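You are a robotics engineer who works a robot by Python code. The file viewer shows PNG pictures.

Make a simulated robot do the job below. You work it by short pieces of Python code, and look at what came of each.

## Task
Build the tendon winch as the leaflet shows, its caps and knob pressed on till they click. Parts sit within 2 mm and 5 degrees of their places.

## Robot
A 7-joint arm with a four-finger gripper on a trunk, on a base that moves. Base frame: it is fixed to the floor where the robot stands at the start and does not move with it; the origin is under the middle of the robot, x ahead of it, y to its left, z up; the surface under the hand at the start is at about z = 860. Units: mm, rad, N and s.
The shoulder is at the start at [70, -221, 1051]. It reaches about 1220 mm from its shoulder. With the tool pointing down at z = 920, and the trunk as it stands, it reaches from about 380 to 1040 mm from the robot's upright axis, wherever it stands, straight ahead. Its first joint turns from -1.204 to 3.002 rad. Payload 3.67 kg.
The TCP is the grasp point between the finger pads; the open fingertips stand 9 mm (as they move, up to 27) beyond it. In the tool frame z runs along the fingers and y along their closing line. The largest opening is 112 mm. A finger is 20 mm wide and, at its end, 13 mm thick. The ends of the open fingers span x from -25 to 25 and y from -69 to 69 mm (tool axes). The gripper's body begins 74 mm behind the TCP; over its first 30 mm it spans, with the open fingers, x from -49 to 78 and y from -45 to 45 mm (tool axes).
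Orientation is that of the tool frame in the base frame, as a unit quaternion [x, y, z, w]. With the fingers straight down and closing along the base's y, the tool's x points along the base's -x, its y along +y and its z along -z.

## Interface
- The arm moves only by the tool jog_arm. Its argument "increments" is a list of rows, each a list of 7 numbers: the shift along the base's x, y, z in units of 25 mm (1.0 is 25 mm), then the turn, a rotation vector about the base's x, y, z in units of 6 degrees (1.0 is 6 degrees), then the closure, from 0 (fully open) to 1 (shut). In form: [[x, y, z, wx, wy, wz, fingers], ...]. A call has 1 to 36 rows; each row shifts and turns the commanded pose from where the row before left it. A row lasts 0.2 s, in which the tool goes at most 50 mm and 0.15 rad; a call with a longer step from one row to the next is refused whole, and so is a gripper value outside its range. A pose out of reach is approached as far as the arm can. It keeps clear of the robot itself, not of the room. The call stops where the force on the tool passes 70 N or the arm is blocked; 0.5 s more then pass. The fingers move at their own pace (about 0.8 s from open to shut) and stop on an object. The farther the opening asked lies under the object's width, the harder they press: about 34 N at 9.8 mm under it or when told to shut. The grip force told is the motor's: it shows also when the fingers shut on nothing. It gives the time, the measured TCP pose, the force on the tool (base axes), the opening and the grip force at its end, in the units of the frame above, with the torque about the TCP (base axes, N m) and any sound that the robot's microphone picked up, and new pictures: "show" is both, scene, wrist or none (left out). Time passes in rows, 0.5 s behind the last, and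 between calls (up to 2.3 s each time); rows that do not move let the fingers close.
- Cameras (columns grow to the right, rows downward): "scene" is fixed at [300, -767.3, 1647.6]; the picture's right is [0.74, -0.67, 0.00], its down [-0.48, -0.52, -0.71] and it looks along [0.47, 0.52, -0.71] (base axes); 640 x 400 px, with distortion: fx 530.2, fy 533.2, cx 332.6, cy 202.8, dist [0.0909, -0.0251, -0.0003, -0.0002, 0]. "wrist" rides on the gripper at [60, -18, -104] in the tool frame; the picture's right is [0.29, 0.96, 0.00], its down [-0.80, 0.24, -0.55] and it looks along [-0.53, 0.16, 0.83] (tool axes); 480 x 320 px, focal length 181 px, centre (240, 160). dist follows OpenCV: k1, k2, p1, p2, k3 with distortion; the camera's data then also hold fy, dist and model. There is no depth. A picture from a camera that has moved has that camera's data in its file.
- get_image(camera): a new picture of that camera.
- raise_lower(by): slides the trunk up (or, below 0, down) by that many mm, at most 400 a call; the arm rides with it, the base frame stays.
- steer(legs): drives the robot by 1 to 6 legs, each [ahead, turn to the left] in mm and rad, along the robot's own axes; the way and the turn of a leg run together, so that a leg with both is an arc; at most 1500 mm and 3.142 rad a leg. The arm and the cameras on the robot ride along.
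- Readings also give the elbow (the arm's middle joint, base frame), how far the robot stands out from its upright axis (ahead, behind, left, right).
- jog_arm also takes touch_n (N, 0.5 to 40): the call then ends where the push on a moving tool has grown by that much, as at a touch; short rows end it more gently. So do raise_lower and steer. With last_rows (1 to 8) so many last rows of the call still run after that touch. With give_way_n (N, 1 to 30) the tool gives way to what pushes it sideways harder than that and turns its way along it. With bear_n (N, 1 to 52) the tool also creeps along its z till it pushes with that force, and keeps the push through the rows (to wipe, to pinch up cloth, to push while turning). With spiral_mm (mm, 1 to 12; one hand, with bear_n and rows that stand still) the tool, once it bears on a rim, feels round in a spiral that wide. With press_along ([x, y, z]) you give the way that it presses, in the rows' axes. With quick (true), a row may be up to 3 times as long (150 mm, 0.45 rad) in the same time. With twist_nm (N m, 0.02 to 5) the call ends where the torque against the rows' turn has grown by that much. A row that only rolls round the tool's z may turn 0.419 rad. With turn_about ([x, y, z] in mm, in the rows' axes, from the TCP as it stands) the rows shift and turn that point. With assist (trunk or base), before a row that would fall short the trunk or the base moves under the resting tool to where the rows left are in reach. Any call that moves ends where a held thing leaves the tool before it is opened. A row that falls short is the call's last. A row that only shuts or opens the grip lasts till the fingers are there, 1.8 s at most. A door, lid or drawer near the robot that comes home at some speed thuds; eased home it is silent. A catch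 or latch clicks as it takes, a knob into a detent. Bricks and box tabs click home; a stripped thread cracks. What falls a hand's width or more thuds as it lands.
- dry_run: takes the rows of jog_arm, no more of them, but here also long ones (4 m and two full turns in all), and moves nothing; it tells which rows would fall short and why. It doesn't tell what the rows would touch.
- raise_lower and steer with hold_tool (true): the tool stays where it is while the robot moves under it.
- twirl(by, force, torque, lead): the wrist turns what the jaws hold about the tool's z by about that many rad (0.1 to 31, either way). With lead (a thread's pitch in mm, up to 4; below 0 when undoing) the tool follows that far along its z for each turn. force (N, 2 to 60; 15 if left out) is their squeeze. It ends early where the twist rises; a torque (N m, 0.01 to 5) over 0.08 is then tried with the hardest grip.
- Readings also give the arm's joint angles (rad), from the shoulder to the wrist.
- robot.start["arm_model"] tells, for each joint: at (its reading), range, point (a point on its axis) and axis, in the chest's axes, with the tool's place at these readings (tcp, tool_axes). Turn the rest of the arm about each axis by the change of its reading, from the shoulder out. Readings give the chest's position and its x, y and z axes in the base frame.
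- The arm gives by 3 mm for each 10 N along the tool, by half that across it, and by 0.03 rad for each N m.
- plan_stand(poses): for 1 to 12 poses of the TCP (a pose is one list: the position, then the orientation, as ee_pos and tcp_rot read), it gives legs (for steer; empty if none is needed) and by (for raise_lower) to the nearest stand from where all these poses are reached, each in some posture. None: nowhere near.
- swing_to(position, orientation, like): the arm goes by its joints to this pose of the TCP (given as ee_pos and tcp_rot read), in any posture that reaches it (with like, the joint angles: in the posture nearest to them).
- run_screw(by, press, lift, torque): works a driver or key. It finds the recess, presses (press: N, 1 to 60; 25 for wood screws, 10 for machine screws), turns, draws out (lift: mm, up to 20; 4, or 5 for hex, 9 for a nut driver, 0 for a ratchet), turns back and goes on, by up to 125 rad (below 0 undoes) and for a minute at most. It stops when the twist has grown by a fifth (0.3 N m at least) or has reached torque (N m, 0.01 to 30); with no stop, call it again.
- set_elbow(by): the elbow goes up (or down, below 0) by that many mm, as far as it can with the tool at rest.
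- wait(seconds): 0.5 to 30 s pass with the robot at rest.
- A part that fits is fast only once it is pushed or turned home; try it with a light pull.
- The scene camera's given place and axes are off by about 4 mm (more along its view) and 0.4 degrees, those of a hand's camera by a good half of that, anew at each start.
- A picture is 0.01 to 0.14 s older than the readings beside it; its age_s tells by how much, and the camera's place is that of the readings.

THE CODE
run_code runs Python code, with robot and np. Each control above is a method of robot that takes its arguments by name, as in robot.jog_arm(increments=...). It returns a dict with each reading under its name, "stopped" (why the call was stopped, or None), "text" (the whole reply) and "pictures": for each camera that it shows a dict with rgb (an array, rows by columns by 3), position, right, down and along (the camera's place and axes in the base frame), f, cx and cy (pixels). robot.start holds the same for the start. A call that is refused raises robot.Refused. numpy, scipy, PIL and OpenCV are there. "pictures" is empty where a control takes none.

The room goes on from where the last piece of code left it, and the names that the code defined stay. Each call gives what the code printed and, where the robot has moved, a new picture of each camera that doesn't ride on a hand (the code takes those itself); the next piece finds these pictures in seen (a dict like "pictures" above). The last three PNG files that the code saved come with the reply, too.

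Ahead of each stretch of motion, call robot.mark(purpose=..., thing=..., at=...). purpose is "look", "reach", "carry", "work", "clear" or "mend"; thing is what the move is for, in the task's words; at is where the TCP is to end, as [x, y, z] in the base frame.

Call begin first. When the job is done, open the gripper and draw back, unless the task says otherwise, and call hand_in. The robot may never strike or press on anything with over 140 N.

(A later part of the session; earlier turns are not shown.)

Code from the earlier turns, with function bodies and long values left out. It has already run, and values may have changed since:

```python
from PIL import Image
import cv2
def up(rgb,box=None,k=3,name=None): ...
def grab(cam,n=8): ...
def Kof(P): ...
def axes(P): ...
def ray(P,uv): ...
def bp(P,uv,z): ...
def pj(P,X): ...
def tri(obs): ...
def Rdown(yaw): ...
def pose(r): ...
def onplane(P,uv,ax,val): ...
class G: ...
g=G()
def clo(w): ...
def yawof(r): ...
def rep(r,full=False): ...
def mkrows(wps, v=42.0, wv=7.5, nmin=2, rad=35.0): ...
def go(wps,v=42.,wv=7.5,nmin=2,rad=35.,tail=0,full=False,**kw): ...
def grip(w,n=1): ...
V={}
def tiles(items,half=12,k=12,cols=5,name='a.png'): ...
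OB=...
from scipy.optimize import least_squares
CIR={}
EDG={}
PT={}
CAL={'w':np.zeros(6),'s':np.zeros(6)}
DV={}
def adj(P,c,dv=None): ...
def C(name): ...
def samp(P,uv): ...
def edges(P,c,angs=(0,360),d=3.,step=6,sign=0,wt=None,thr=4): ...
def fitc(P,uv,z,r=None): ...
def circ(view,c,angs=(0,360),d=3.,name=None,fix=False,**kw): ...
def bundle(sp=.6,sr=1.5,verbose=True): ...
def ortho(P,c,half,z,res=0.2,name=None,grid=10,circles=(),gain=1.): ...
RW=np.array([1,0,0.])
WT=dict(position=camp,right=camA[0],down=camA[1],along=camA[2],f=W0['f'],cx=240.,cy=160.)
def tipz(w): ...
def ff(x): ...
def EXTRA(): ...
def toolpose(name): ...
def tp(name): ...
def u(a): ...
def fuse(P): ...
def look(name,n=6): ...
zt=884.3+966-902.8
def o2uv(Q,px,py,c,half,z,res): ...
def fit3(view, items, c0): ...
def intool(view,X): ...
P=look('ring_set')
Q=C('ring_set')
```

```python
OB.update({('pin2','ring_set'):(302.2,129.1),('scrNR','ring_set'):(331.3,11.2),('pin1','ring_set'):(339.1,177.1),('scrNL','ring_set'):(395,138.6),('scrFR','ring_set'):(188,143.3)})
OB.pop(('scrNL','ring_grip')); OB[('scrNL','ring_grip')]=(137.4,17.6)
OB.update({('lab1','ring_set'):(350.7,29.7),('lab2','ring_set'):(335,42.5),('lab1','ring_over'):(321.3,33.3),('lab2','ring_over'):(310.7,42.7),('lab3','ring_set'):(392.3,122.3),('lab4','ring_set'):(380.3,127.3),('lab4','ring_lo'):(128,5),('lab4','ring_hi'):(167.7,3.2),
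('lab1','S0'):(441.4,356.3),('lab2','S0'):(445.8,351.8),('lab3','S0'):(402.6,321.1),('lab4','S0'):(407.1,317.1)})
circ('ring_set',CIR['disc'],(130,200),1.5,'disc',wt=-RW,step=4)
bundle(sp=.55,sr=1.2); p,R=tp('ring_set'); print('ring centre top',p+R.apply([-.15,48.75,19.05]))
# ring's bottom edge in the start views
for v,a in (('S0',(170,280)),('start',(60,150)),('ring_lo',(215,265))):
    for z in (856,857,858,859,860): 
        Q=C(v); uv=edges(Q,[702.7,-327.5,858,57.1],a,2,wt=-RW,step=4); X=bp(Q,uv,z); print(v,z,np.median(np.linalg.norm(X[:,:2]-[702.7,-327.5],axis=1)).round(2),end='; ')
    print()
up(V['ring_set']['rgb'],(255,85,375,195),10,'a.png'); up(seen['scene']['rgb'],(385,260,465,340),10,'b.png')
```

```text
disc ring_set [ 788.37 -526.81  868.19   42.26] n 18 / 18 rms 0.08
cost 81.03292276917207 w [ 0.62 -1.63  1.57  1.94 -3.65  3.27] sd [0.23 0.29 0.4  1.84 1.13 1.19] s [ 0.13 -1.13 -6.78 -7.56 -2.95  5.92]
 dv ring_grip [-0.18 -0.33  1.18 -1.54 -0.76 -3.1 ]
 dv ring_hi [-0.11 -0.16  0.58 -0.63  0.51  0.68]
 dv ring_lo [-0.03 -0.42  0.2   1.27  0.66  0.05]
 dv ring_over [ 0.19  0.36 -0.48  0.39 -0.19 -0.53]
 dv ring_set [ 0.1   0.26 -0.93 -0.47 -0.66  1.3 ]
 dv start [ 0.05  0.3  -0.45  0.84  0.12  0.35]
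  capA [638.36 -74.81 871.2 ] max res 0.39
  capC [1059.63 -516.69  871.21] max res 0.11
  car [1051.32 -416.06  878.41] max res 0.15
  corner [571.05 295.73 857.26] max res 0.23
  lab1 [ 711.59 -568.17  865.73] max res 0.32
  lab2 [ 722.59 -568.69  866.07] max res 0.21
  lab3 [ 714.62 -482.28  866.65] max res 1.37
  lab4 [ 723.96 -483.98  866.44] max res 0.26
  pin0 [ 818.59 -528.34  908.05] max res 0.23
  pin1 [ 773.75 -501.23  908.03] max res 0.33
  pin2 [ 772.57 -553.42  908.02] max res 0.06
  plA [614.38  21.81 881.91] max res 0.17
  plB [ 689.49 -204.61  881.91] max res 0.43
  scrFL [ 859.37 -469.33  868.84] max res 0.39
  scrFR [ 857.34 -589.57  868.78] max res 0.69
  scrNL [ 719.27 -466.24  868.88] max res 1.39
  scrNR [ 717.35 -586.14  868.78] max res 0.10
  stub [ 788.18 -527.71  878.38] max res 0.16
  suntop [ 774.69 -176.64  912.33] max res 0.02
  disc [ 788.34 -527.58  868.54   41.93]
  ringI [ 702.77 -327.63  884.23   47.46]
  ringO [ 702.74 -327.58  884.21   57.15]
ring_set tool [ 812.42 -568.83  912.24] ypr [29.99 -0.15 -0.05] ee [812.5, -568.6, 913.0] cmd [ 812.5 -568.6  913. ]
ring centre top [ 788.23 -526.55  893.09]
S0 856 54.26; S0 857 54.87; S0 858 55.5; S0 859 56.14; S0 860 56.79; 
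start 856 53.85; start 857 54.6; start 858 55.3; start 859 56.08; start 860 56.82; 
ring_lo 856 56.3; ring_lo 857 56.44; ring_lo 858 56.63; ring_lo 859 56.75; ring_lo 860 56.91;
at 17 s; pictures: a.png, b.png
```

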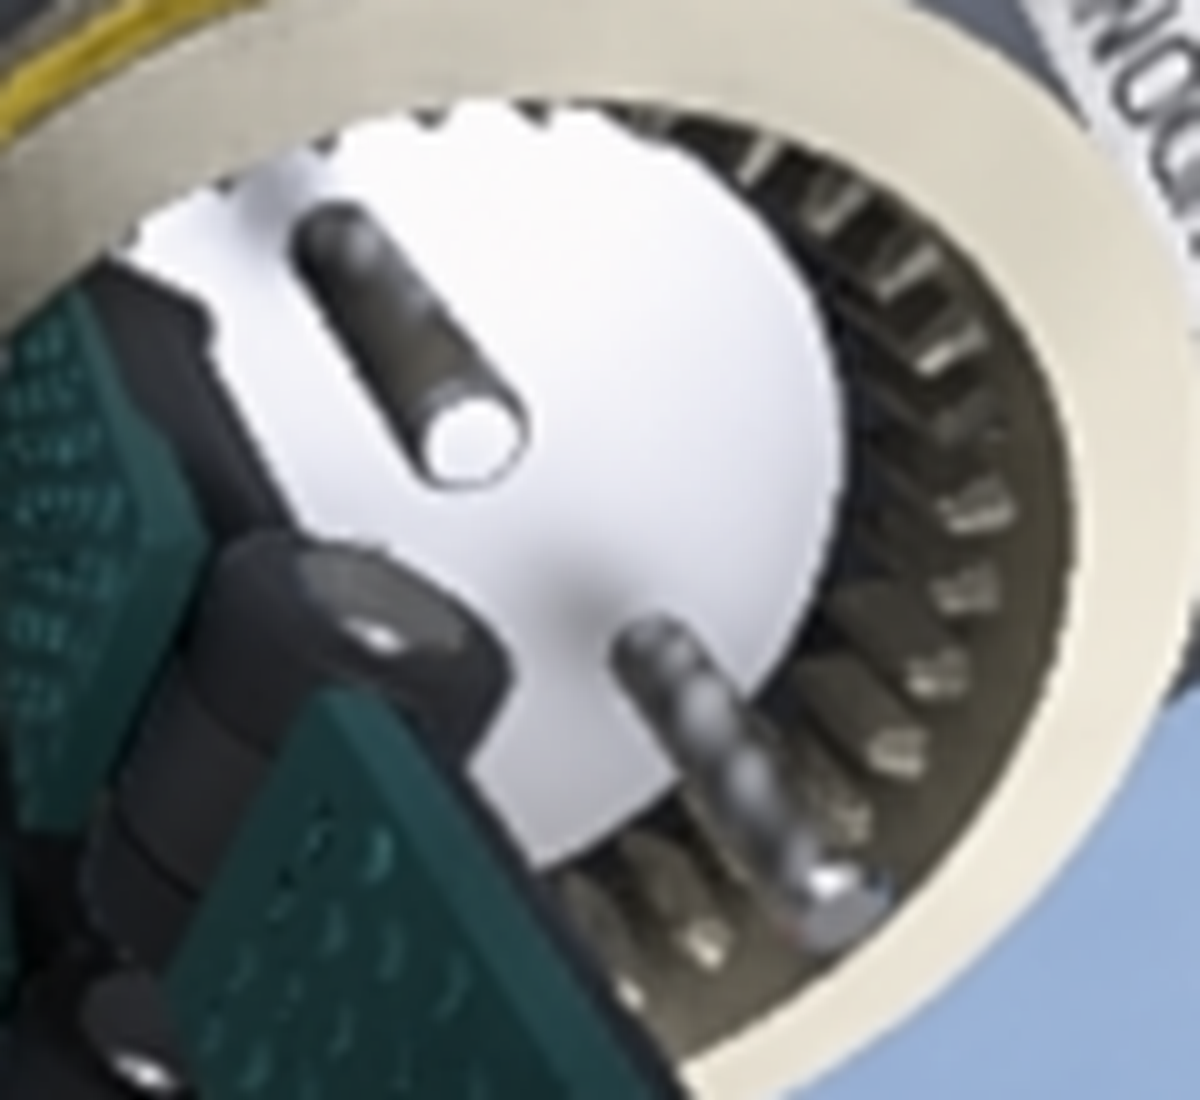

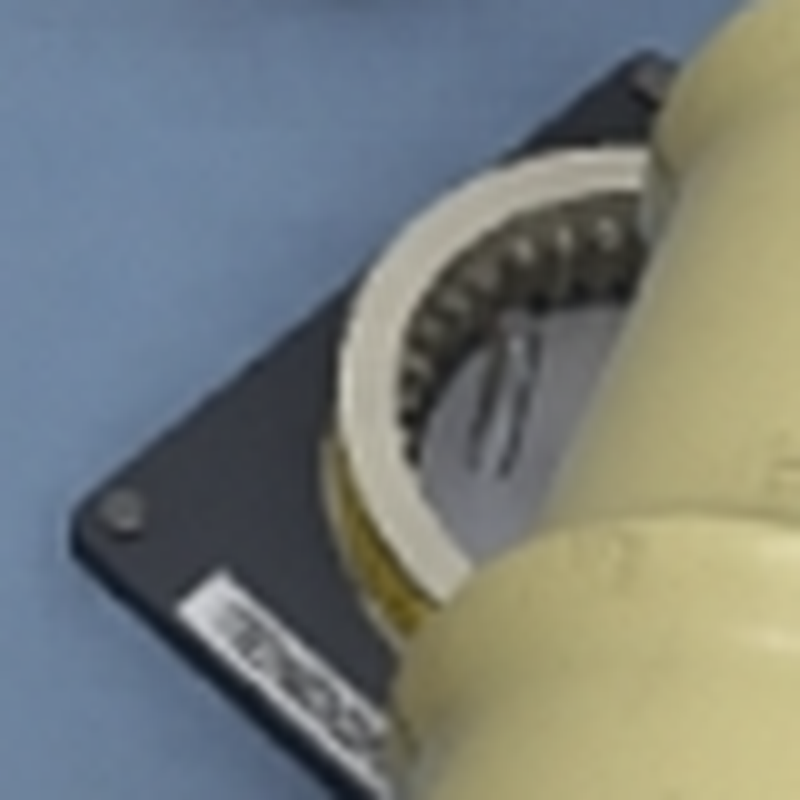

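```python
for k in [k for k in OB if k[0]=='lab3']+[('scrNL','ring_set'),('scrFR','ring_set')]: OB.pop(k)
PT.pop('lab3')
robot.mark(purpose='work',thing='ring gear',at=[812.6,-569.5,911])
go([(g.cmd+[0.1,-0.9,-0.1],30,5),(g.cmd+[0.1,-0.9,-2.2],30,5)],v=1.,tail=3)
P=look('ring_set2'); 
def locate(name,ref,pts,half=7):
    # template-track landmarks from a nearby view
    for n in pts:
        uv=np.array(OB[(n,ref)]); pr=pj(C(name),PT[n])-pj(C(ref),PT[n])
        gx,gy=np.meshgrid(np.arange(-half,half+1),np.arange(-half,half+1)); d=np.stack([gx,gy],-1).reshape(-1,2)
        T=samp(V[ref],uv+d).mean(1); T=(T-T.mean())/T.std()
        def f(x):
            I=samp(V[name],uv+pr+x+d).mean(1); return (I-I.mean())/I.std()-T
        s=least_squares(f,[1e-1,1e-1],diff_step=1e-2); OB[(n,name)]=tuple(uv+pr+s.x); print(n,pr+s.x)
def resect(name,sp=.55,sr=1.2):
    def f(x):
        DV[name]=x; P=C(name); R=[x/[sp,sp,sp,sr,sr,sr]]
        for (n,v),uv in OB.items():
            if v==name and n in PT: R.append((pj(P,PT[n])-uv)/.25)
        for (n,v),e in EDG.items():
            if v==name: c=CIR[n]; R.append((np.linalg.norm(bp(P,e,c[2])[:,:2]-c[:2],axis=1)-c[3])/.2*min(1,np.sqrt(12/len(e))))
        return np.concatenate(R)
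    s=least_squares(f,np.zeros(6),loss='soft_l1',f_scale=2); DV[name]=s.x; print('resect',s.x,'cost %.1f'%s.cost); return tp(name)
locate('ring_set2','ring_set',['pin2','scrNR','lab1','lab2','lab4']); p,R=resect('ring_set2'); print(p+R.apply([-.15,48.75,19.05]))
```

```text
t 18.9 pos [813.3, -571.4, 912.1] cmd [ 812.6 -569.5  910.8] ypr [29.91 -0.19  0.17] F [-1.5, 2.9, 0.4] M [0.03, 0.05, -0.04] open 15.0 gf 32.4 stop None ['mean force: [-0.79, 2.35, 0.73]', "joints allow a turn about the tool's z of: [4.887, -2.793]"]
  cam-ee [-0.97  1.33 -1.53] [ 0.09  2.59 -0.23]
pin2 [2.55 2.17]
scrNR [2.88 0.72]
lab1 [2.69 0.96]
lab2 [2.52 1.09]
lab4 [0.84 1.7 ]
resect [ 0.12  0.25 -0.6   0.61 -0.2   1.72] cost 8.4
ring_set2 tool [ 812.88 -570.35  910.77] ypr [30.   -0.13  0.21] ee [813.3, -571.4, 912.1] cmd [ 812.6 -569.5  910.8]
[ 788.67 -527.99  891.82]
at 19 s; pictures: scene
```

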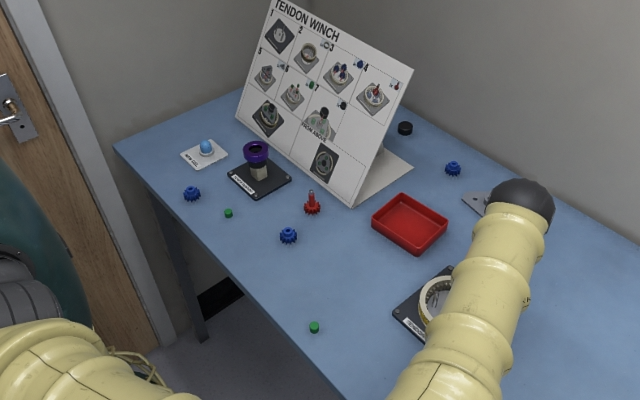

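```python
robot.mark(purpose='clear',thing='ring gear',at=[812.6,-569.5,955])
grip(22)
c=g.cmd.copy()
go([([c[0],c[1],948],30,22)],v=25)
P=look('ring_done'); up(P['rgb'],None,3,'b.png')
robot.mark(purpose='reach',thing='planet gear 1',at=[689.5,-204.6,902])
go([([775,-470,968],27,30),([689.8,-204,945],15,42)],rad=80)
P=look('plB_hi'); up(P['rgb'],None,3,'a.png'); tp('plB_hi')
S1=grab('scene',8); V['S1']=S1
```

```text
t 19.5 pos [813.5, -570.5, 911.5] cmd [ 812.6 -569.5  910.8] ypr [29.91 -0.16  0.28] F [0.3, -2.1, 3.7] M [0.01, -0.04, -0.03] open 21.8 gf 0.1 stop None ['mean force: [-0.02, 1.22, 2.61]', "joints allow a turn about the tool's z of: [4.887, -2.793]"]
t 20.6 pos [812.5, -570.5, 948.0] cmd [ 812.6 -569.5  948. ] ypr [29.91 -0.05  0.25] F [0.3, 0.2, -0.2] M [-0.03, 0.01, -0.04] open 21.8 gf 0.0 stop None ["joints allow a turn about the tool's z of: [4.887, -2.793]"]
  cam-ee [-1.04 -0.71 -1.21] [-3.22  0.15 -1.1 ]
t 23.6 pos [690.7, -201.8, 948.7] cmd [ 689.8 -204.   945. ] ypr [14.93  0.01  0.11] F [0.7, -0.7, 0.1] M [-0.02, -0.01, 0.0] open 41.9 gf 0.0 stop None ["joints allow a turn about the tool's z of: [3.665, -4.014]"]
  cam-ee [-1.04 -1.07 -2.15] [ 1.05  0.69 -0.78]
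plB_hi tool [ 690.18 -202.34  947.62] ypr [14.91  0.03  0.14] ee [690.7, -201.8, 948.7] cmd [ 689.8 -204.   945. ]
at 24 s; pictures: scene, b.png, a.png
```

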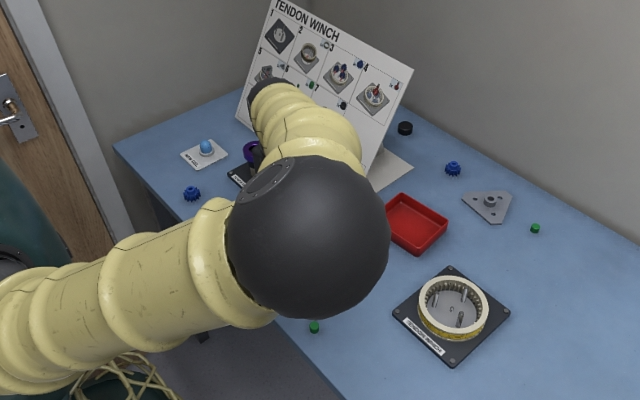

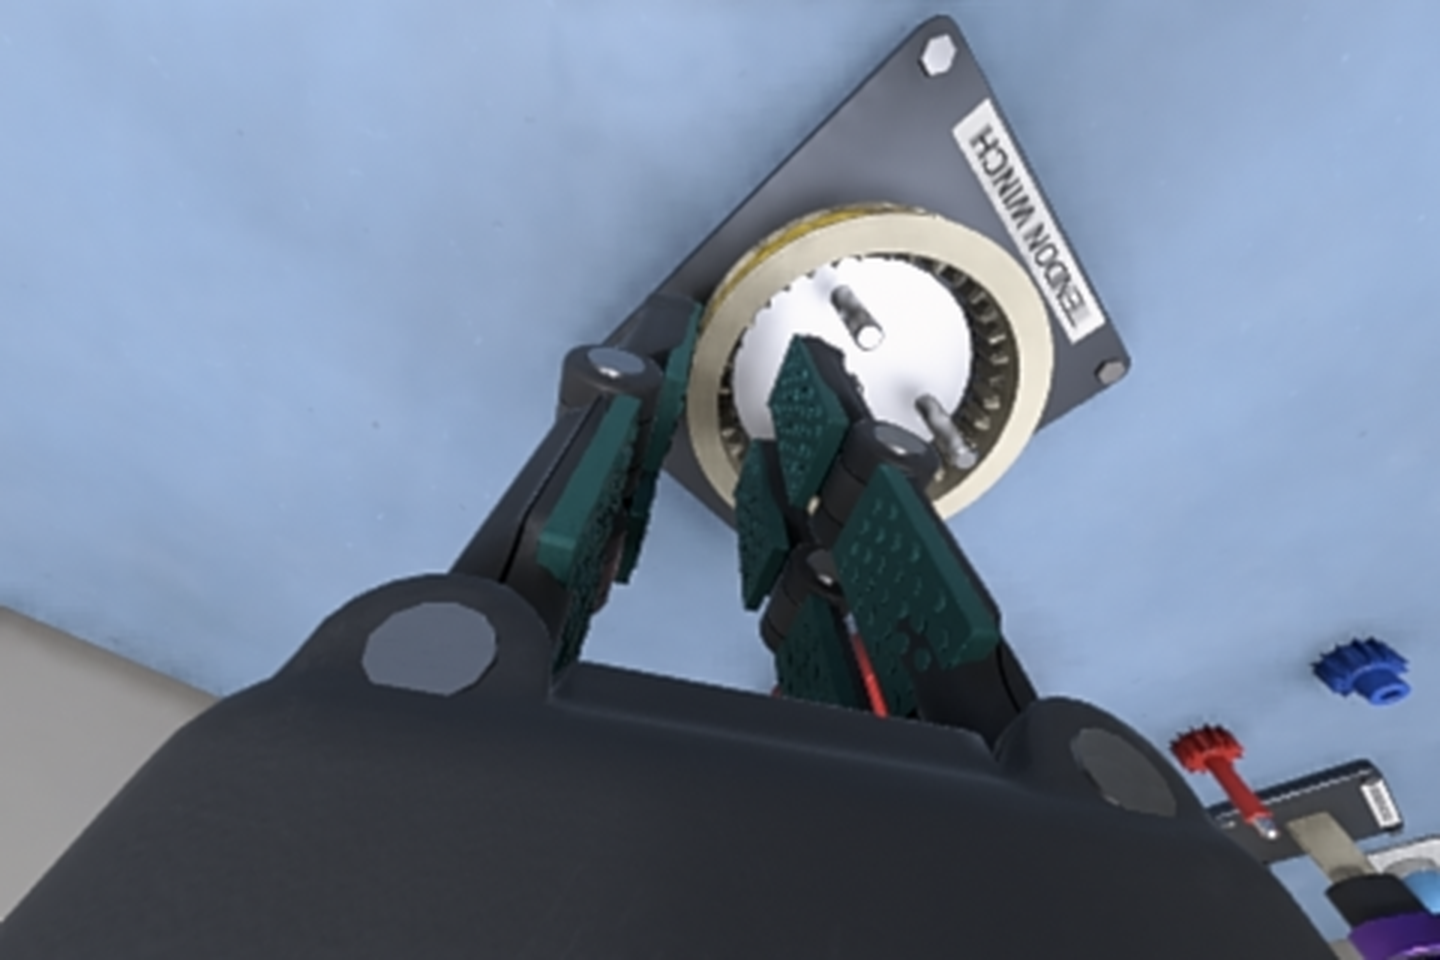

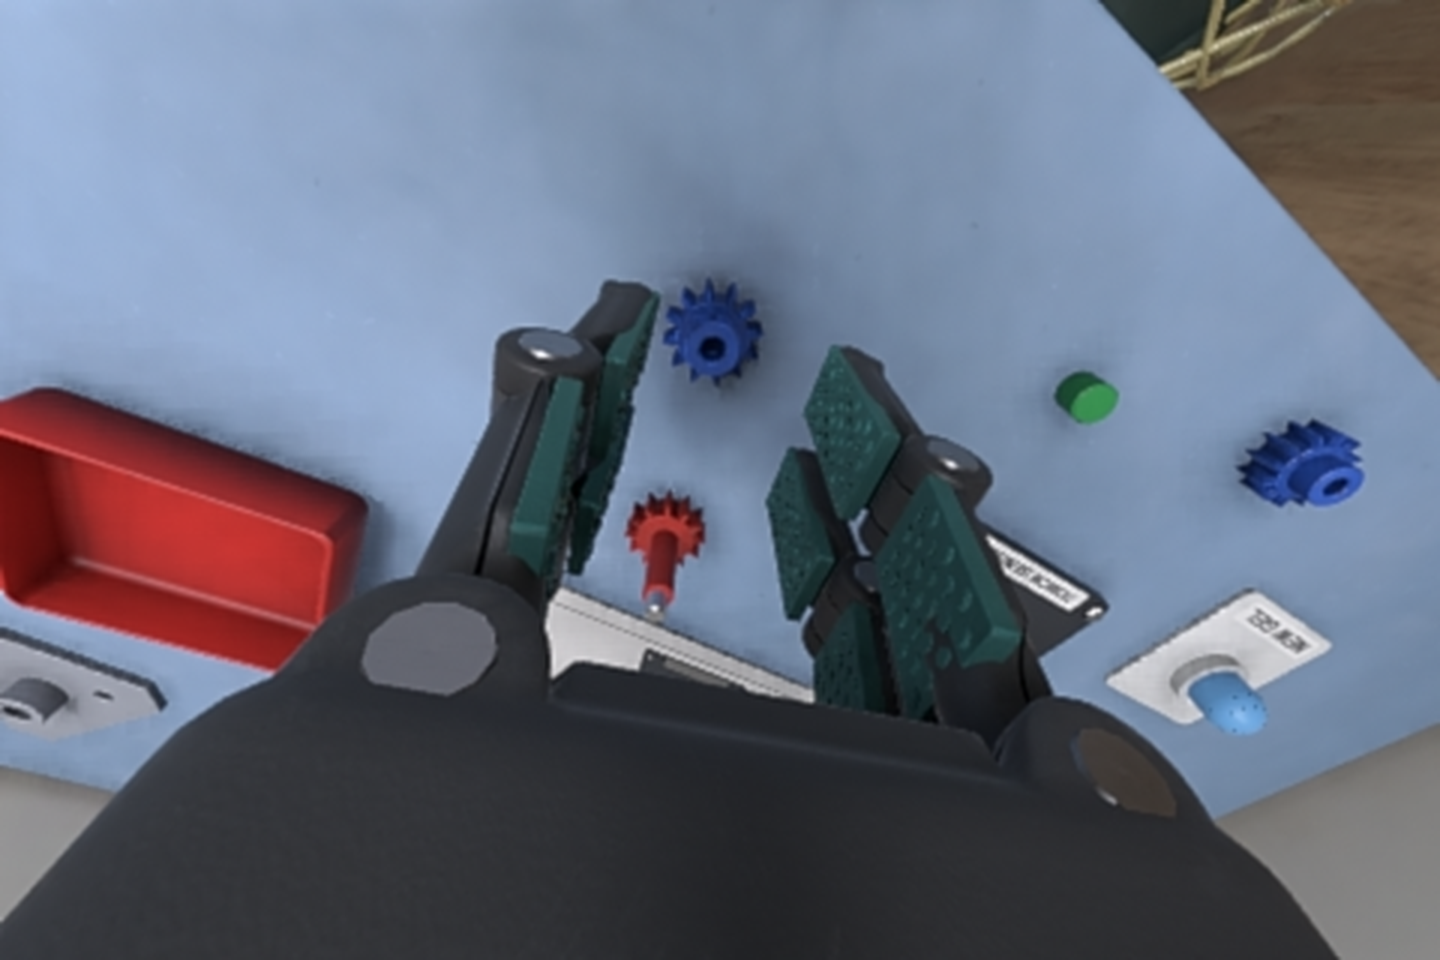

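```python
locate('ring_done','ring_over',['pin2','scrNR','lab1','lab2','plB','pin1','suntop'],half=5)
OB.update({('scrNL','ring_done'):(370.8,124.3),('plB','plB_hi'):(237.5,115.8),('plA','plB_hi'):(445.6,161.9),('capA','plB_hi'):(364.8,134),('car','plB_hi'):(5.3,236.8)})
circ('ring_done',CIR['disc'],(130,200,-50,0),1.5,'disc',wt=-RW,step=4)
circ('ring_done',[788.5,-527.8,892,57.1],(85,140,200,215,-40,-10),2,'ring2O',wt=-RW,step=4); circ('ring_done',[788.5,-527.8,892,47.4],(110,200,-45,10),2,'ring2I',wt=RW,step=4)
circ('S1',[788.5,-527.8,892,57.1],(-60,130),2.5,'ring2O',wt=-RW); circ('S1',[788.5,-527.8,892,47.4],(0,360),2.5,'ring2I',wt=RW)
bundle(sp=.55,sr=1.2); tp('plB_hi')
def polar(P,c,z,r0,r1,a0=0,a1=360,ka=4,kr=12,gain=1.5,mark=None,pitch=10):
    A,Rr=np.meshgrid(a0+(np.arange((a1-a0)*ka)+.5)/ka,r1-(np.arange(int((r1-r0)*kr))+.5)/kr)
    X=np.c_[c[0]+(Rr*np.cos(np.radians(A))).ravel(),c[1]+(Rr*np.sin(np.radians(A))).ravel(),np.full(A.size,z)]
    uv=pj(P,X).reshape(*A.shape,2).astype(np.float32)-.5
    im=np.clip(gain*cv2.remap(np.asarray(P['rgb'],np.float32),uv[...,0],uv[...,1],cv2.INTER_CUBIC),0,255).astype(np.uint8).copy()
    for a in range(a0,a1,10): cv2.line(im,((a-a0)*ka,0),((a-a0)*ka,14),(255,0,0),1); cv2.putText(im,str(a),((a-a0)*ka+2,12),0,.35,(255,0,0),1)
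    if mark is not None:
        for a in np.arange(mark-360,a1,pitch):
            for y in range(20,im.shape[0],10): cv2.circle(im,(int((a-a0)*ka),y),1,(255,0,255),-1)
    return im
rc=CIR['ring2O']
Image.fromarray(np.vstack([polar(C('ring_done'),rc,882,38,50,80,260,8,gain=2),polar(C('ring_set2'),rc,882,38,50,80,260,8,gain=2),polar(C('ring_done'),rc,882,38,50,200,380,8,gain=1.2),polar(C('ring_set2'),rc,882,38,50,200,380,8,gain=1.2),polar(C('ring_grip'),(702.9,-328.2),875,38,50,80,260,8),polar(C('S1'),rc,882,38,50,-60,120,8,gain=2)])).save('a.png')
Q=C('plB_hi'); Image.fromarray(np.hstack([ortho(Q,PT['plB'],25,872,1/14,gain=1.6,circles=[[*PT['plB'],9],[*PT['plB'][:2],872,17.5]]),ortho(Q,PT['suntop'],25,872,1/14,gain=1.3,circles=[[*PT['suntop'][:2],872,17.5],[*PT['suntop'][:2],872,6]])])).save('b.png')
up(V['plB_hi']['rgb'],(195,155,250,215),16,'c.png')
```

```text
pin2 [4.1 6.7]
scrNR [ 6.17 -1.5 ]
lab1 [ 7.47 -0.51]
lab2 [6.38 0.36]
plB [10.31  8.72]
pin1 [5.65 7.87]
suntop [ 8.04 10.38]
disc ring_done [ 788.29 -527.9   868.54   41.88] n 29 / 29 rms 0.17
ring2O ring_done [ 788.13 -528.12  892.     57.04] n 26 / 26 rms 0.08
ring2I ring_done [ 788.16 -528.16  892.     47.4 ] n 31 / 33 rms 0.12
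ring2O S1 [ 788.09 -527.62  892.     57.48] n 30 / 32 rms 0.20
ring2I S1 [ 788.27 -527.43  892.     47.55] n 52 / 60 rms 0.15
cost 85.1737035560723 w [ 0.53 -1.6   1.57  2.13 -3.05  3.43] sd [0.22 0.28 0.4  1.68 1.   1.04] s [ 2.24  0.51 -5.85 -6.2  -5.1   5.66]
 dv plB_hi [ 0.34  0.51 -0.11 -0.28 -0.62  0.05]
 dv ring_done [-0.08  0.44  0.53  0.01 -0.14 -0.52]
 dv ring_grip [-0.21 -0.31  1.04 -1.62 -0.79 -2.98]
 dv ring_hi [-0.03 -0.4   0.26 -0.08  0.56  1.46]
 dv ring_lo [-0.04 -0.5  -0.03  1.42  0.45  0.34]
 dv ring_over [ 0.13  0.26 -0.26 -0.05 -0.05 -0.63]
 dv ring_set [-0.   -0.08 -0.64 -0.47 -0.07 -0.46]
 dv ring_set2 [ 0.02  0.04 -0.36  0.43  0.12  1.03]
 dv start [-0.11  0.09 -0.23  0.54  0.49  0.72]
  capA [638.27 -75.08 871.23] max res 0.35
  capC [1058.87 -516.14  871.23] max res 0.07
  car [1050.66 -415.78  878.34] max res 0.14
  corner [570.44 295.47 857.68] max res 0.20
  lab1 [ 711.45 -568.37  866.15] max res 0.28
  lab2 [ 722.4  -568.88  866.34] max res 0.18
  lab4 [ 724.05 -483.97  866.26] max res 0.51
  pin0 [ 818.6  -528.21  907.77] max res 0.25
  pin1 [ 773.77 -501.24  907.76] max res 0.95
  pin2 [ 772.54 -553.45  907.89] max res 0.20
  plA [613.78  21.68 882.05] max res 0.23
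  plB [ 689.32 -204.96  882.04] max res 0.44
  scrFL [ 858.64 -469.06  869.37] max res 0.47
  scrFR [ 856.73 -588.44  869.36] max res 0.34
  scrNL [ 719.29 -466.15  869.38] max res 0.97
  scrNR [ 717.25 -586.41  869.3 ] max res 0.45
  stub [ 788.17 -527.63  878.17] max res 0.18
  suntop [ 774.53 -176.76  912.49] max res 0.12
  disc [ 788.22 -527.48  868.48   41.92]
  ring2I [ 788.15 -527.4   892.04   47.52]
  ring2O [ 788.14 -527.4   892.06   57.23]
  ringI [ 702.7  -327.77  884.19   47.41]
  ringO [ 702.65 -327.74  884.2    57.09]
plB_hi tool [ 690.58 -201.85  947.54] ypr [14.91 -0.    0.13] ee [690.7, -201.8, 948.7] cmd [ 689.8 -204.   945. ]
at 24 s; pictures: a.png, b.png, c.png
```

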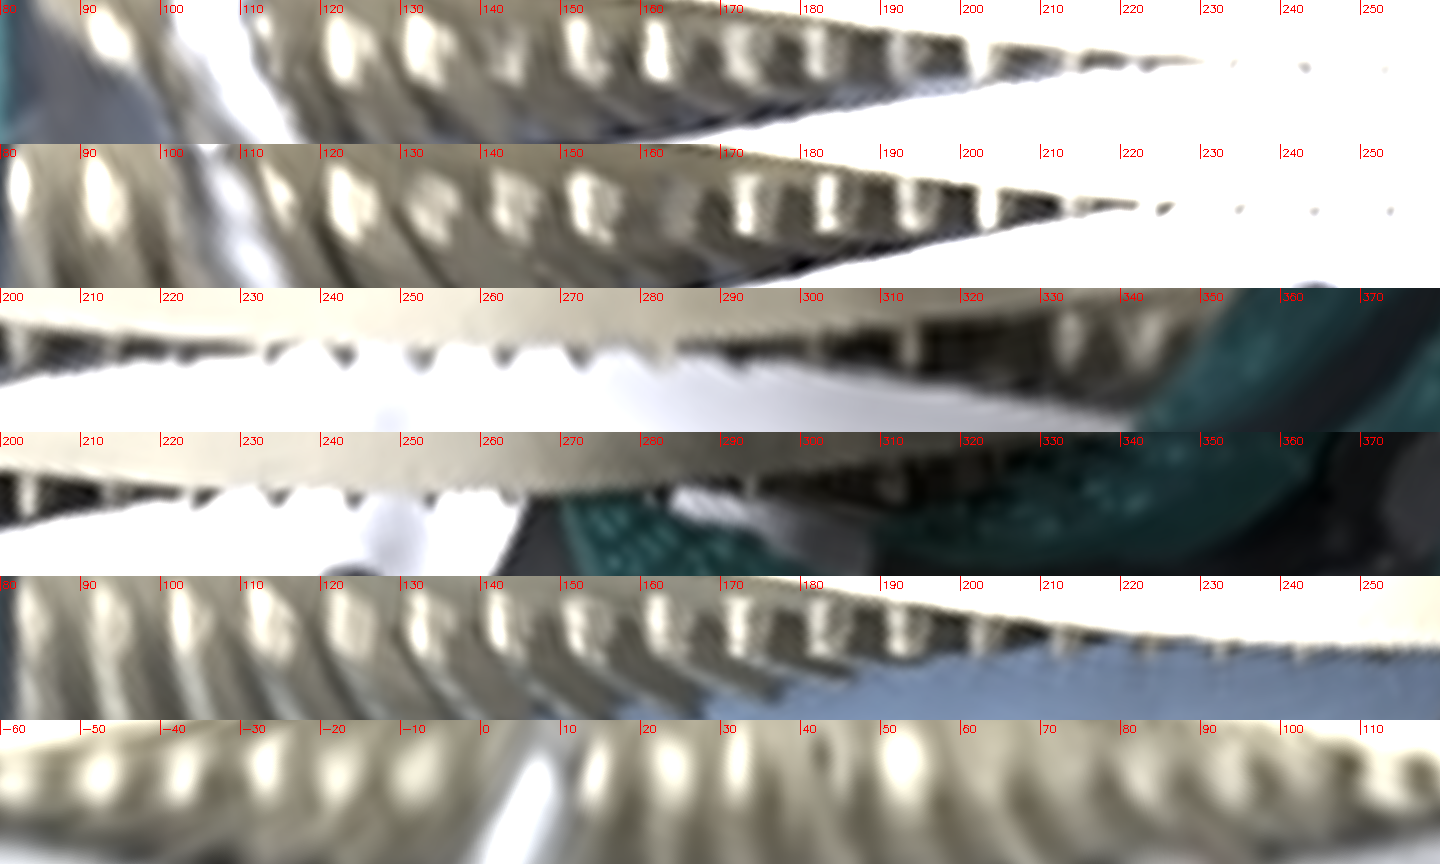

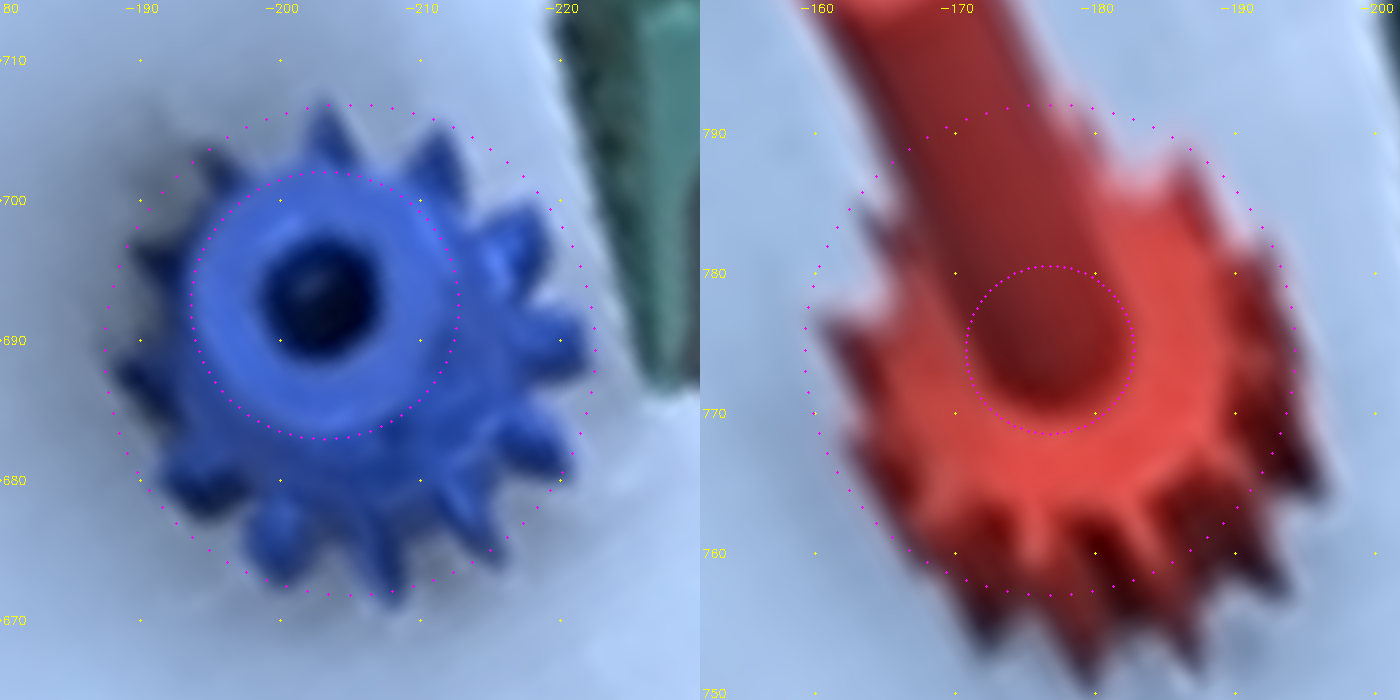

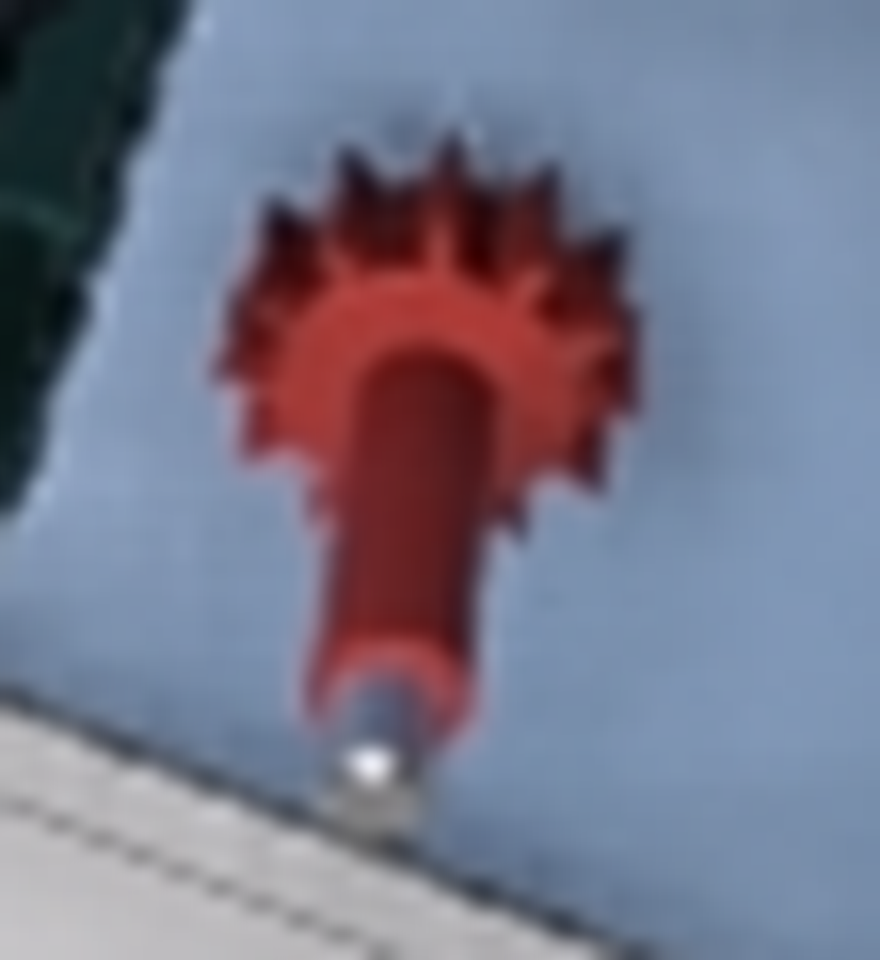

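```python
def gearpts(c,z,ph,rt=17.2,rr=12.,ha=10):
    a=np.radians((ph+30*np.arange(12))[:,None]+[-ha,0,ha]).ravel(); r=np.tile([rr,rt,rr],12)
    return np.c_[c[0]+r*np.cos(a),c[1]+r*np.sin(a),np.full(36,z)]
def cpts(c,z,r,n=48):
    a=np.linspace(0,2*np.pi,n,endpoint=False); return np.c_[c[0]+r*np.cos(a),c[1]+r*np.sin(a),np.full(n,z)]
def overlay(P,polys,ctr=None,half=35,k=10,gain=1.4,name=None):
    uv=pj(P,np.mean(polys[0],0)) if ctr is None else ctr
    u0,v0=int(uv[0])-half,int(uv[1])-half
    im=np.array(up(np.clip(P['rgb']*gain,0,255),(u0,v0,u0+2*half,v0+2*half),k))
    cols=[(255,255,0),(255,0,255),(0,255,255),(255,128,0),(0,255,0),(255,0,0)]
    for i,X in enumerate(polys): cv2.polylines(im,[np.int32(((pj(P,X)-[u0,v0])*k-.5)*16)],True,cols[i%6],1,cv2.LINE_AA,4)
    if name: Image.fromarray(im).save(name)
    return im
def planet(c,zb,ph): return [gearpts(c,zb+1,ph),gearpts(c,zb+12,ph),cpts(c,zb+24,9),cpts(c,zb+24,4.2)]
a=overlay(C('plB_hi'),planet(PT['plB'],858,6.5),half=25,k=14)
robot.mark(purpose='reach',thing='planet gear 1',at=[689.3,-205,901])
go([([689,-206.3,899.3],15,32)],v=20)
grip(4)
P=look('plB_grip'); p,R=tp('plB_grip')
b=overlay(C('plB_grip'),planet(p,858,6.5))
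Image.fromarray(np.hstack([a,b])).save('a.png'); up(P['rgb'],None,3,'b.png')
```

```text
t 24.9 pos [690.1, -207.3, 900.0] cmd [ 689.  -206.3  899.3] ypr [14.95  0.26  0.2 ] F [0.4, 0.5, 2.0] M [0.06, 0.03, 0.0] open 32.7 gf 0.2 stop None ["joints allow a turn about the tool's z of: [3.665, -3.84]"]
t 25.8 pos [689.5, -206.8, 900.9] cmd [ 689.  -206.3  899.3] ypr [14.82 -0.01 -0.11] F [0.1, 0.8, 3.2] M [-0.01, 0.02, 0.05] open 14.2 gf 30.5 stop None ['mean force: [-0.21, 0.01, 2.36]', "joints allow a turn about the tool's z of: [3.665, -3.84]"]
  cam-ee [-0.47 -0.72 -1.73] [-0.24 -4.25  1.14]
plB_grip tool [ 689.27 -207.16  900.03] ypr [14.85 -0.14 -0.12] ee [689.5, -206.8, 900.9] cmd [ 689.  -206.3  899.3]
at 26 s; pictures: scene, a.png, b.png
```

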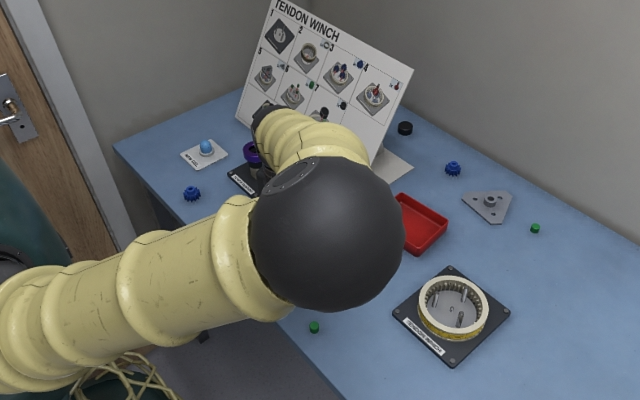

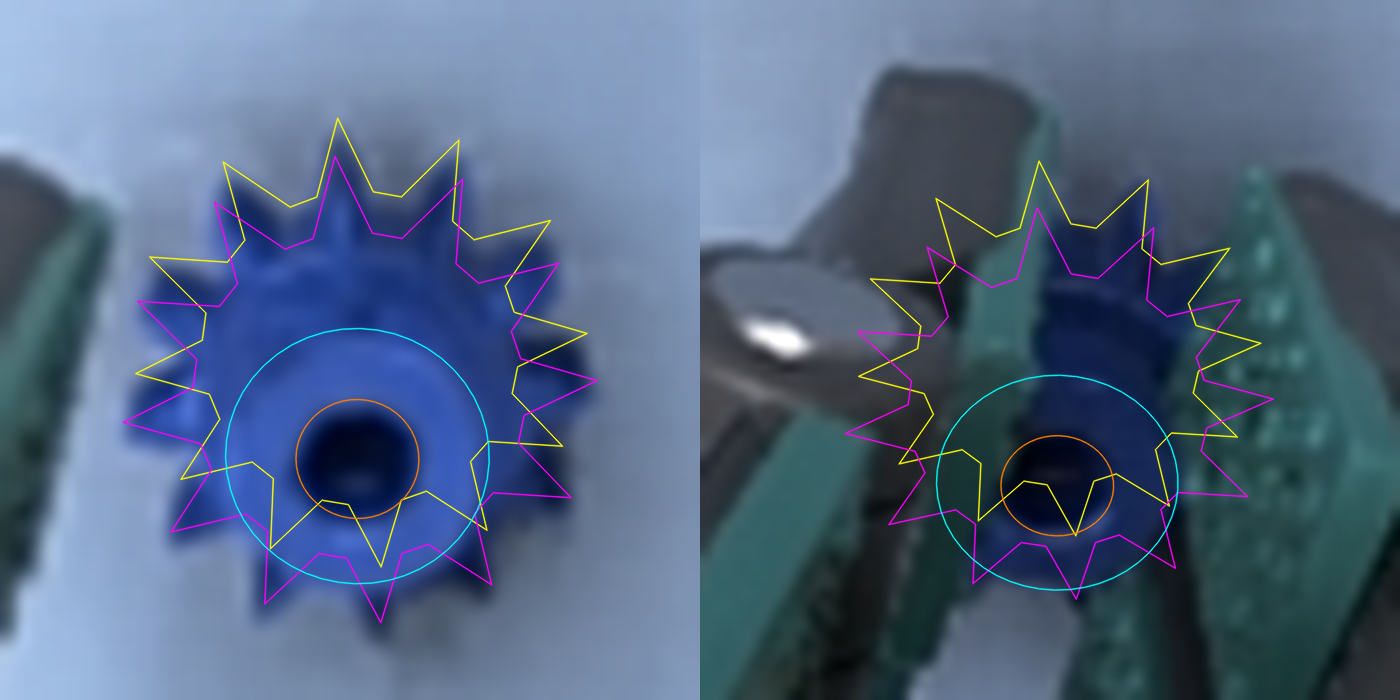

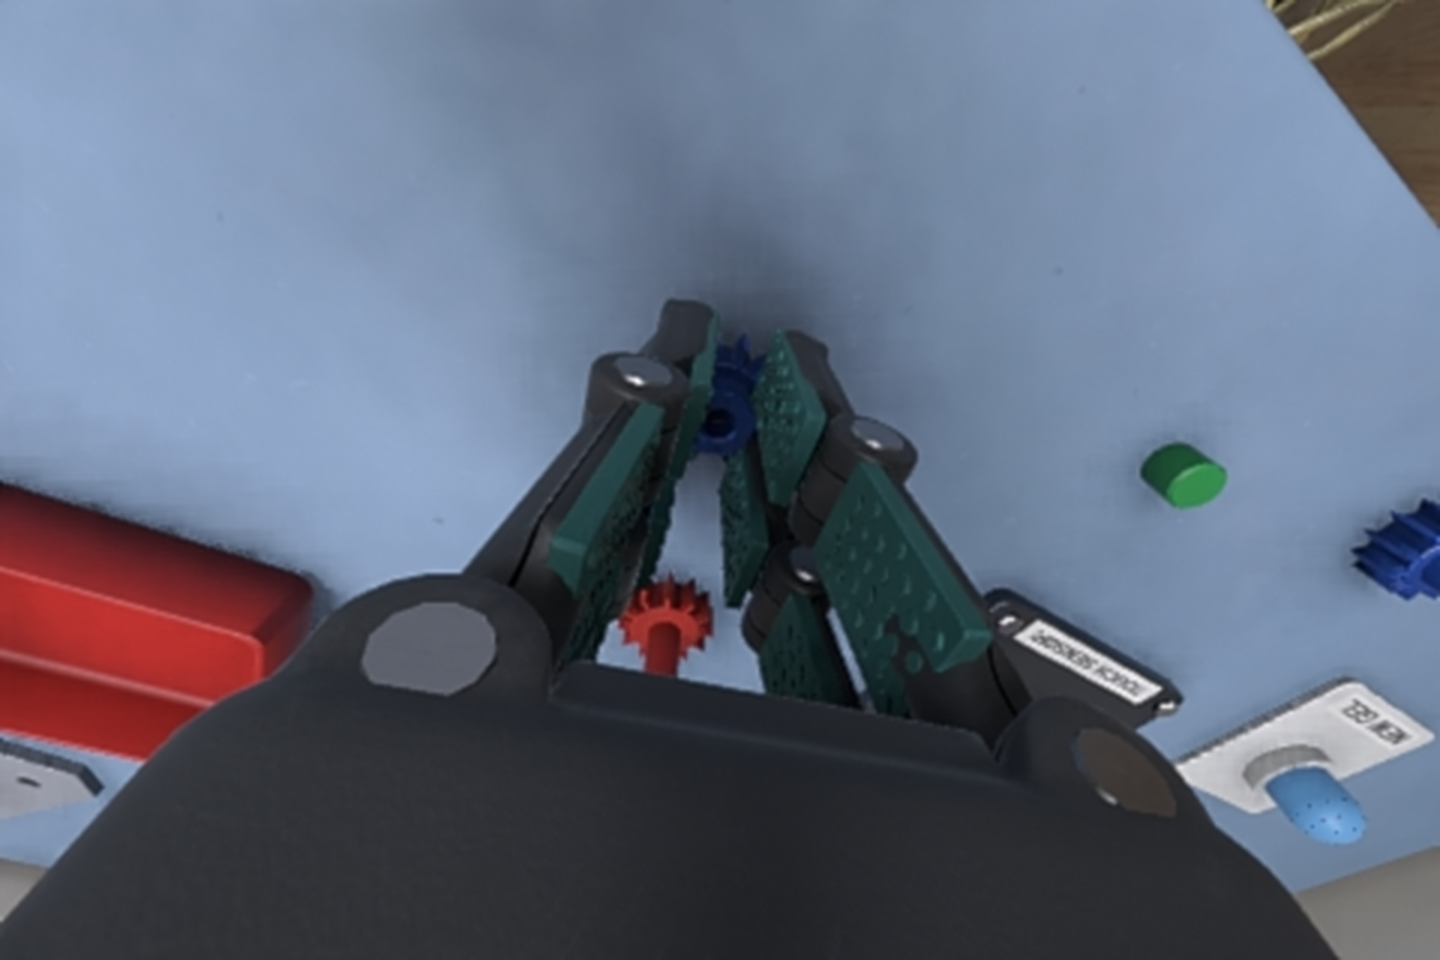

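```python
CEN=np.array([788.22,-527.52,0]); PH0=-1.1
PIN=[CEN+30.05*u(PH0+120*i) for i in range(3)]; print(PIN)
robot.mark(purpose='carry',thing='planet gear 1',at=[818.3,-528.1,920])
c=g.cmd.copy()
go([([c[0],c[1],965],15,4),([818.3,-527.5,990],3.2,4),([818.3,-527.5,955],3.2,4)],rad=40)
P=look('pB_over'); up(P['rgb'],None,3,'a.png'); tp('pB_over')
Q=C('pB_over'); tiles([(n,P,pj(Q,PT[n])) for n in ('pin1','pin2','scrNR','scrNL','scrFL','scrFR','stub','lab1','lab2','lab4')],half=10,name='b.png')
```

```text
[array([ 818.26, -528.1 ,    0.  ]), array([ 773.7 , -501.21,    0.  ]), array([ 772.7 , -553.25,    0.  ])]
t 28.9 pos [816.5, -528.3, 956.1] cmd [ 818.3 -527.5  955. ] ypr [2.98 0.12 0.23] F [-0.2, -0.2, -0.2] M [-0.02, 0.03, 0.0] open 14.2 gf 30.2 stop None ["joints allow a turn about the tool's z of: [4.363, -3.316]"]
  cam-ee [-0.35 -0.98 -1.67] [-1.26  0.01  0.74]
pB_over tool [ 816.32 -528.79  955.27] ypr [3.   0.12 0.19] ee [816.5, -528.3, 956.1] cmd [ 818.3 -527.5  955. ]
at 29 s; pictures: scene, a.png, b.png
```

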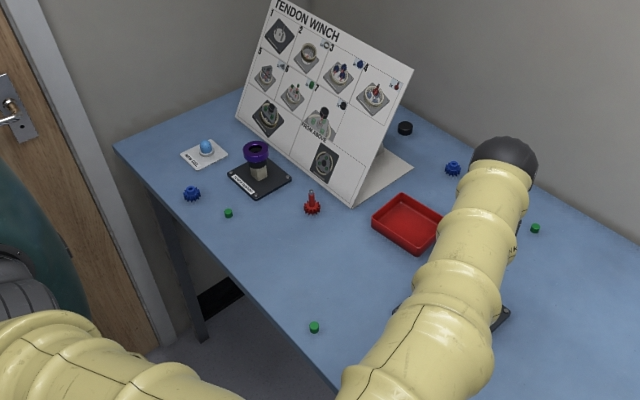

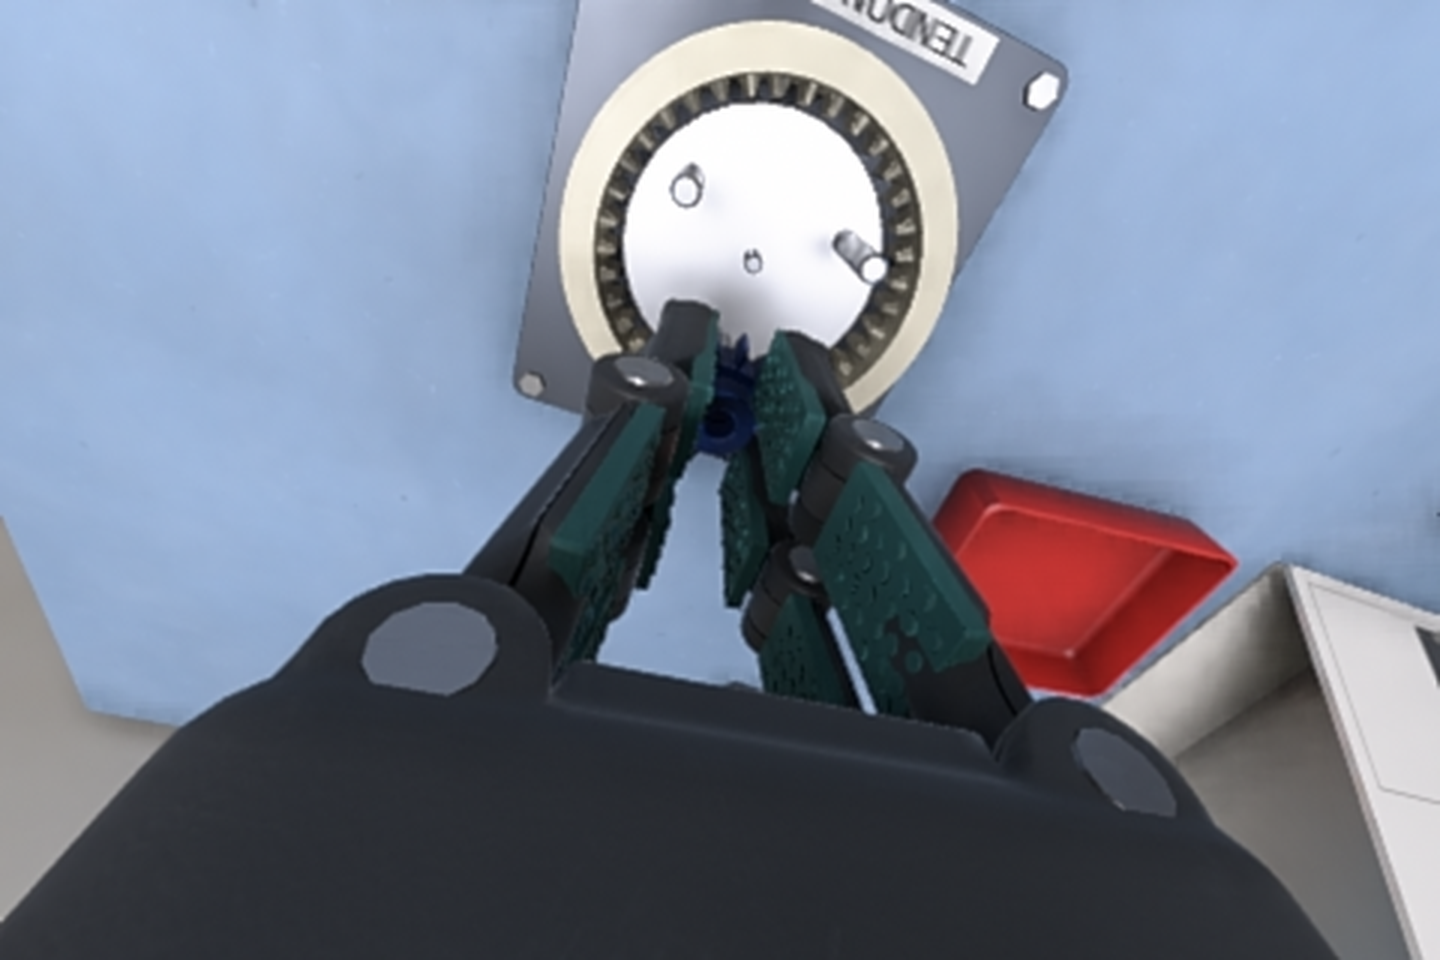

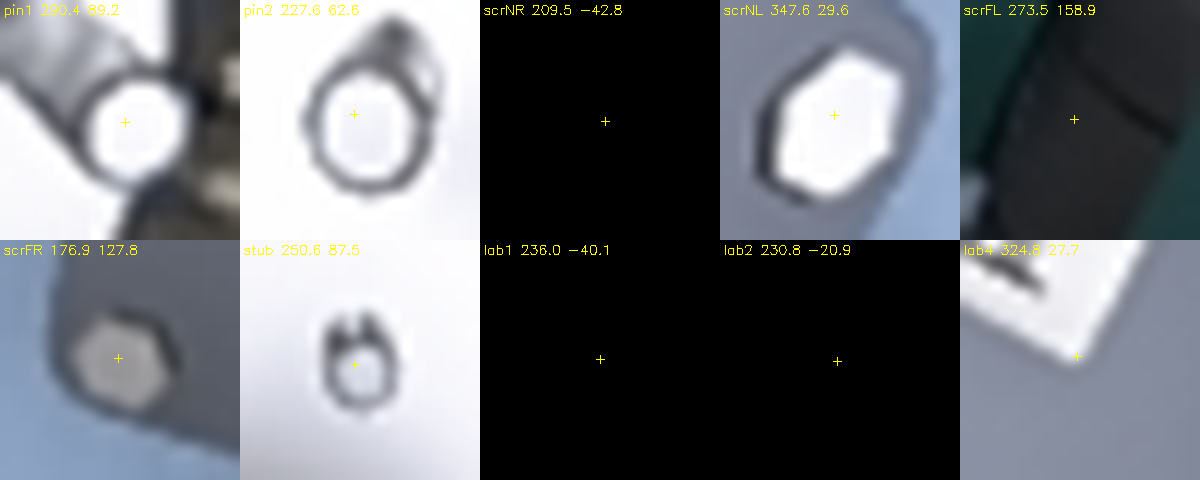

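```python
def nudge(view,d,k=12):
    Q=C(view)
    for n,(a,b) in d.items(): OB[(n,view)]=tuple(pj(Q,PT[n])+np.array([a,b])/k)
nudge('pB_over',{'pin1':(12,8),'pin2':(14,10),'scrNL':(4,7),'scrFR':(3,5),'stub':(6,12),'lab4':(1,12)})
OB.pop(('pin1','ring_done')); OB.pop(('scrNL','ring_grip'))
circ('pB_over',CIR['disc'],(70,95,115,300),1.5,'disc',wt=-RW,step=5)
circ('pB_over',CIR['ring2O'],(50,320),1.5,'ring2O',wt=[-1,-1,1],step=5); circ('pB_over',CIR['ring2I'],(50,320),1.5,'ring2I',wt=RW,step=5)
circ('pB_over',[*PT['pin1'],3.3],(0,360),1.2,wt=-RW,step=15); circ('pB_over',[*PT['pin2'],3.3],(0,360),1.2,wt=-RW,step=15); circ('pB_over',[*PT['pin2'],4],(-90,90),1.2,wt=RW,step=15)
bundle(sp=.55,sr=1.2,verbose=False); p,R=tp('pB_over'); print([PT[n] for n in('pin0','pin1','pin2','stub')],CIR['disc'])
def TV(view):
    # camera in an upright tool frame (x=-tool x, y=tool y, z=-tool z)
    Q=adj(WT,CAL['w']); F=np.array([-1,1,-1.])
    return dict(Q,position=Q['position']*F,right=Q['right']*F,down=Q['down']*F,along=Q['along']*F,rgb=V[view]['rgb'])
T=TV('pB_over')
a=overlay(T,planet((0,0),-42,-7.5),half=25,k=16,gain=3); b=ortho(T,(0,0),16,-18,.04,gain=4,circles=[[0,0,-18,9],[0,0,-18,4.2]],grid=5)
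Image.fromarray(np.hstack([a,b])).save('a.png')
Image.fromarray(np.vstack([polar(C('pB_over'),rc,882,38,50,60,240,8,gain=2,mark=2.8),polar(C('pB_over'),rc,882,38,50,160,340,8,gain=2,mark=2.8)])).save('b.png')
```

```text
disc pB_over [ 788.73 -526.74  868.48   42.05] n 42 / 42 rms 0.12
ring2O pB_over [ 788.48 -526.57  892.06   57.07] n 53 / 54 rms 0.09
ring2I pB_over [ 788.37 -526.62  892.04   47.42] n 52 / 52 rms 0.09
None pB_over [ 773.95 -500.26  907.76    3.04] n 24 / 24 rms 0.08
None pB_over [ 772.97 -552.49  907.89    2.82] n 24 / 24 rms 0.07
None pB_over [ 772.8  -552.46  907.89    3.94] n 12 / 12 rms 0.08
cost 75.88430515091581 w [ 0.45 -1.5   1.61  2.89 -2.57  3.26] sd [0.21 0.27 0.4  1.64 0.98 1.01] s [ 2.09  0.18 -5.79 -6.56 -5.08  5.58]
pB_over tool [ 816.06 -529.4   955.32] ypr [2.99 0.16 0.18] ee [816.5, -528.3, 956.1] cmd [ 818.3 -527.5  955. ]
[array([ 818.51, -527.99,  907.98]), array([ 773.72, -500.99,  907.97]), array([ 772.58, -553.17,  907.56]), array([ 788.29, -527.53,  878.2 ])] [ 788.23 -527.4   868.61   41.91]
at 29 s; pictures: a.png, b.png
```

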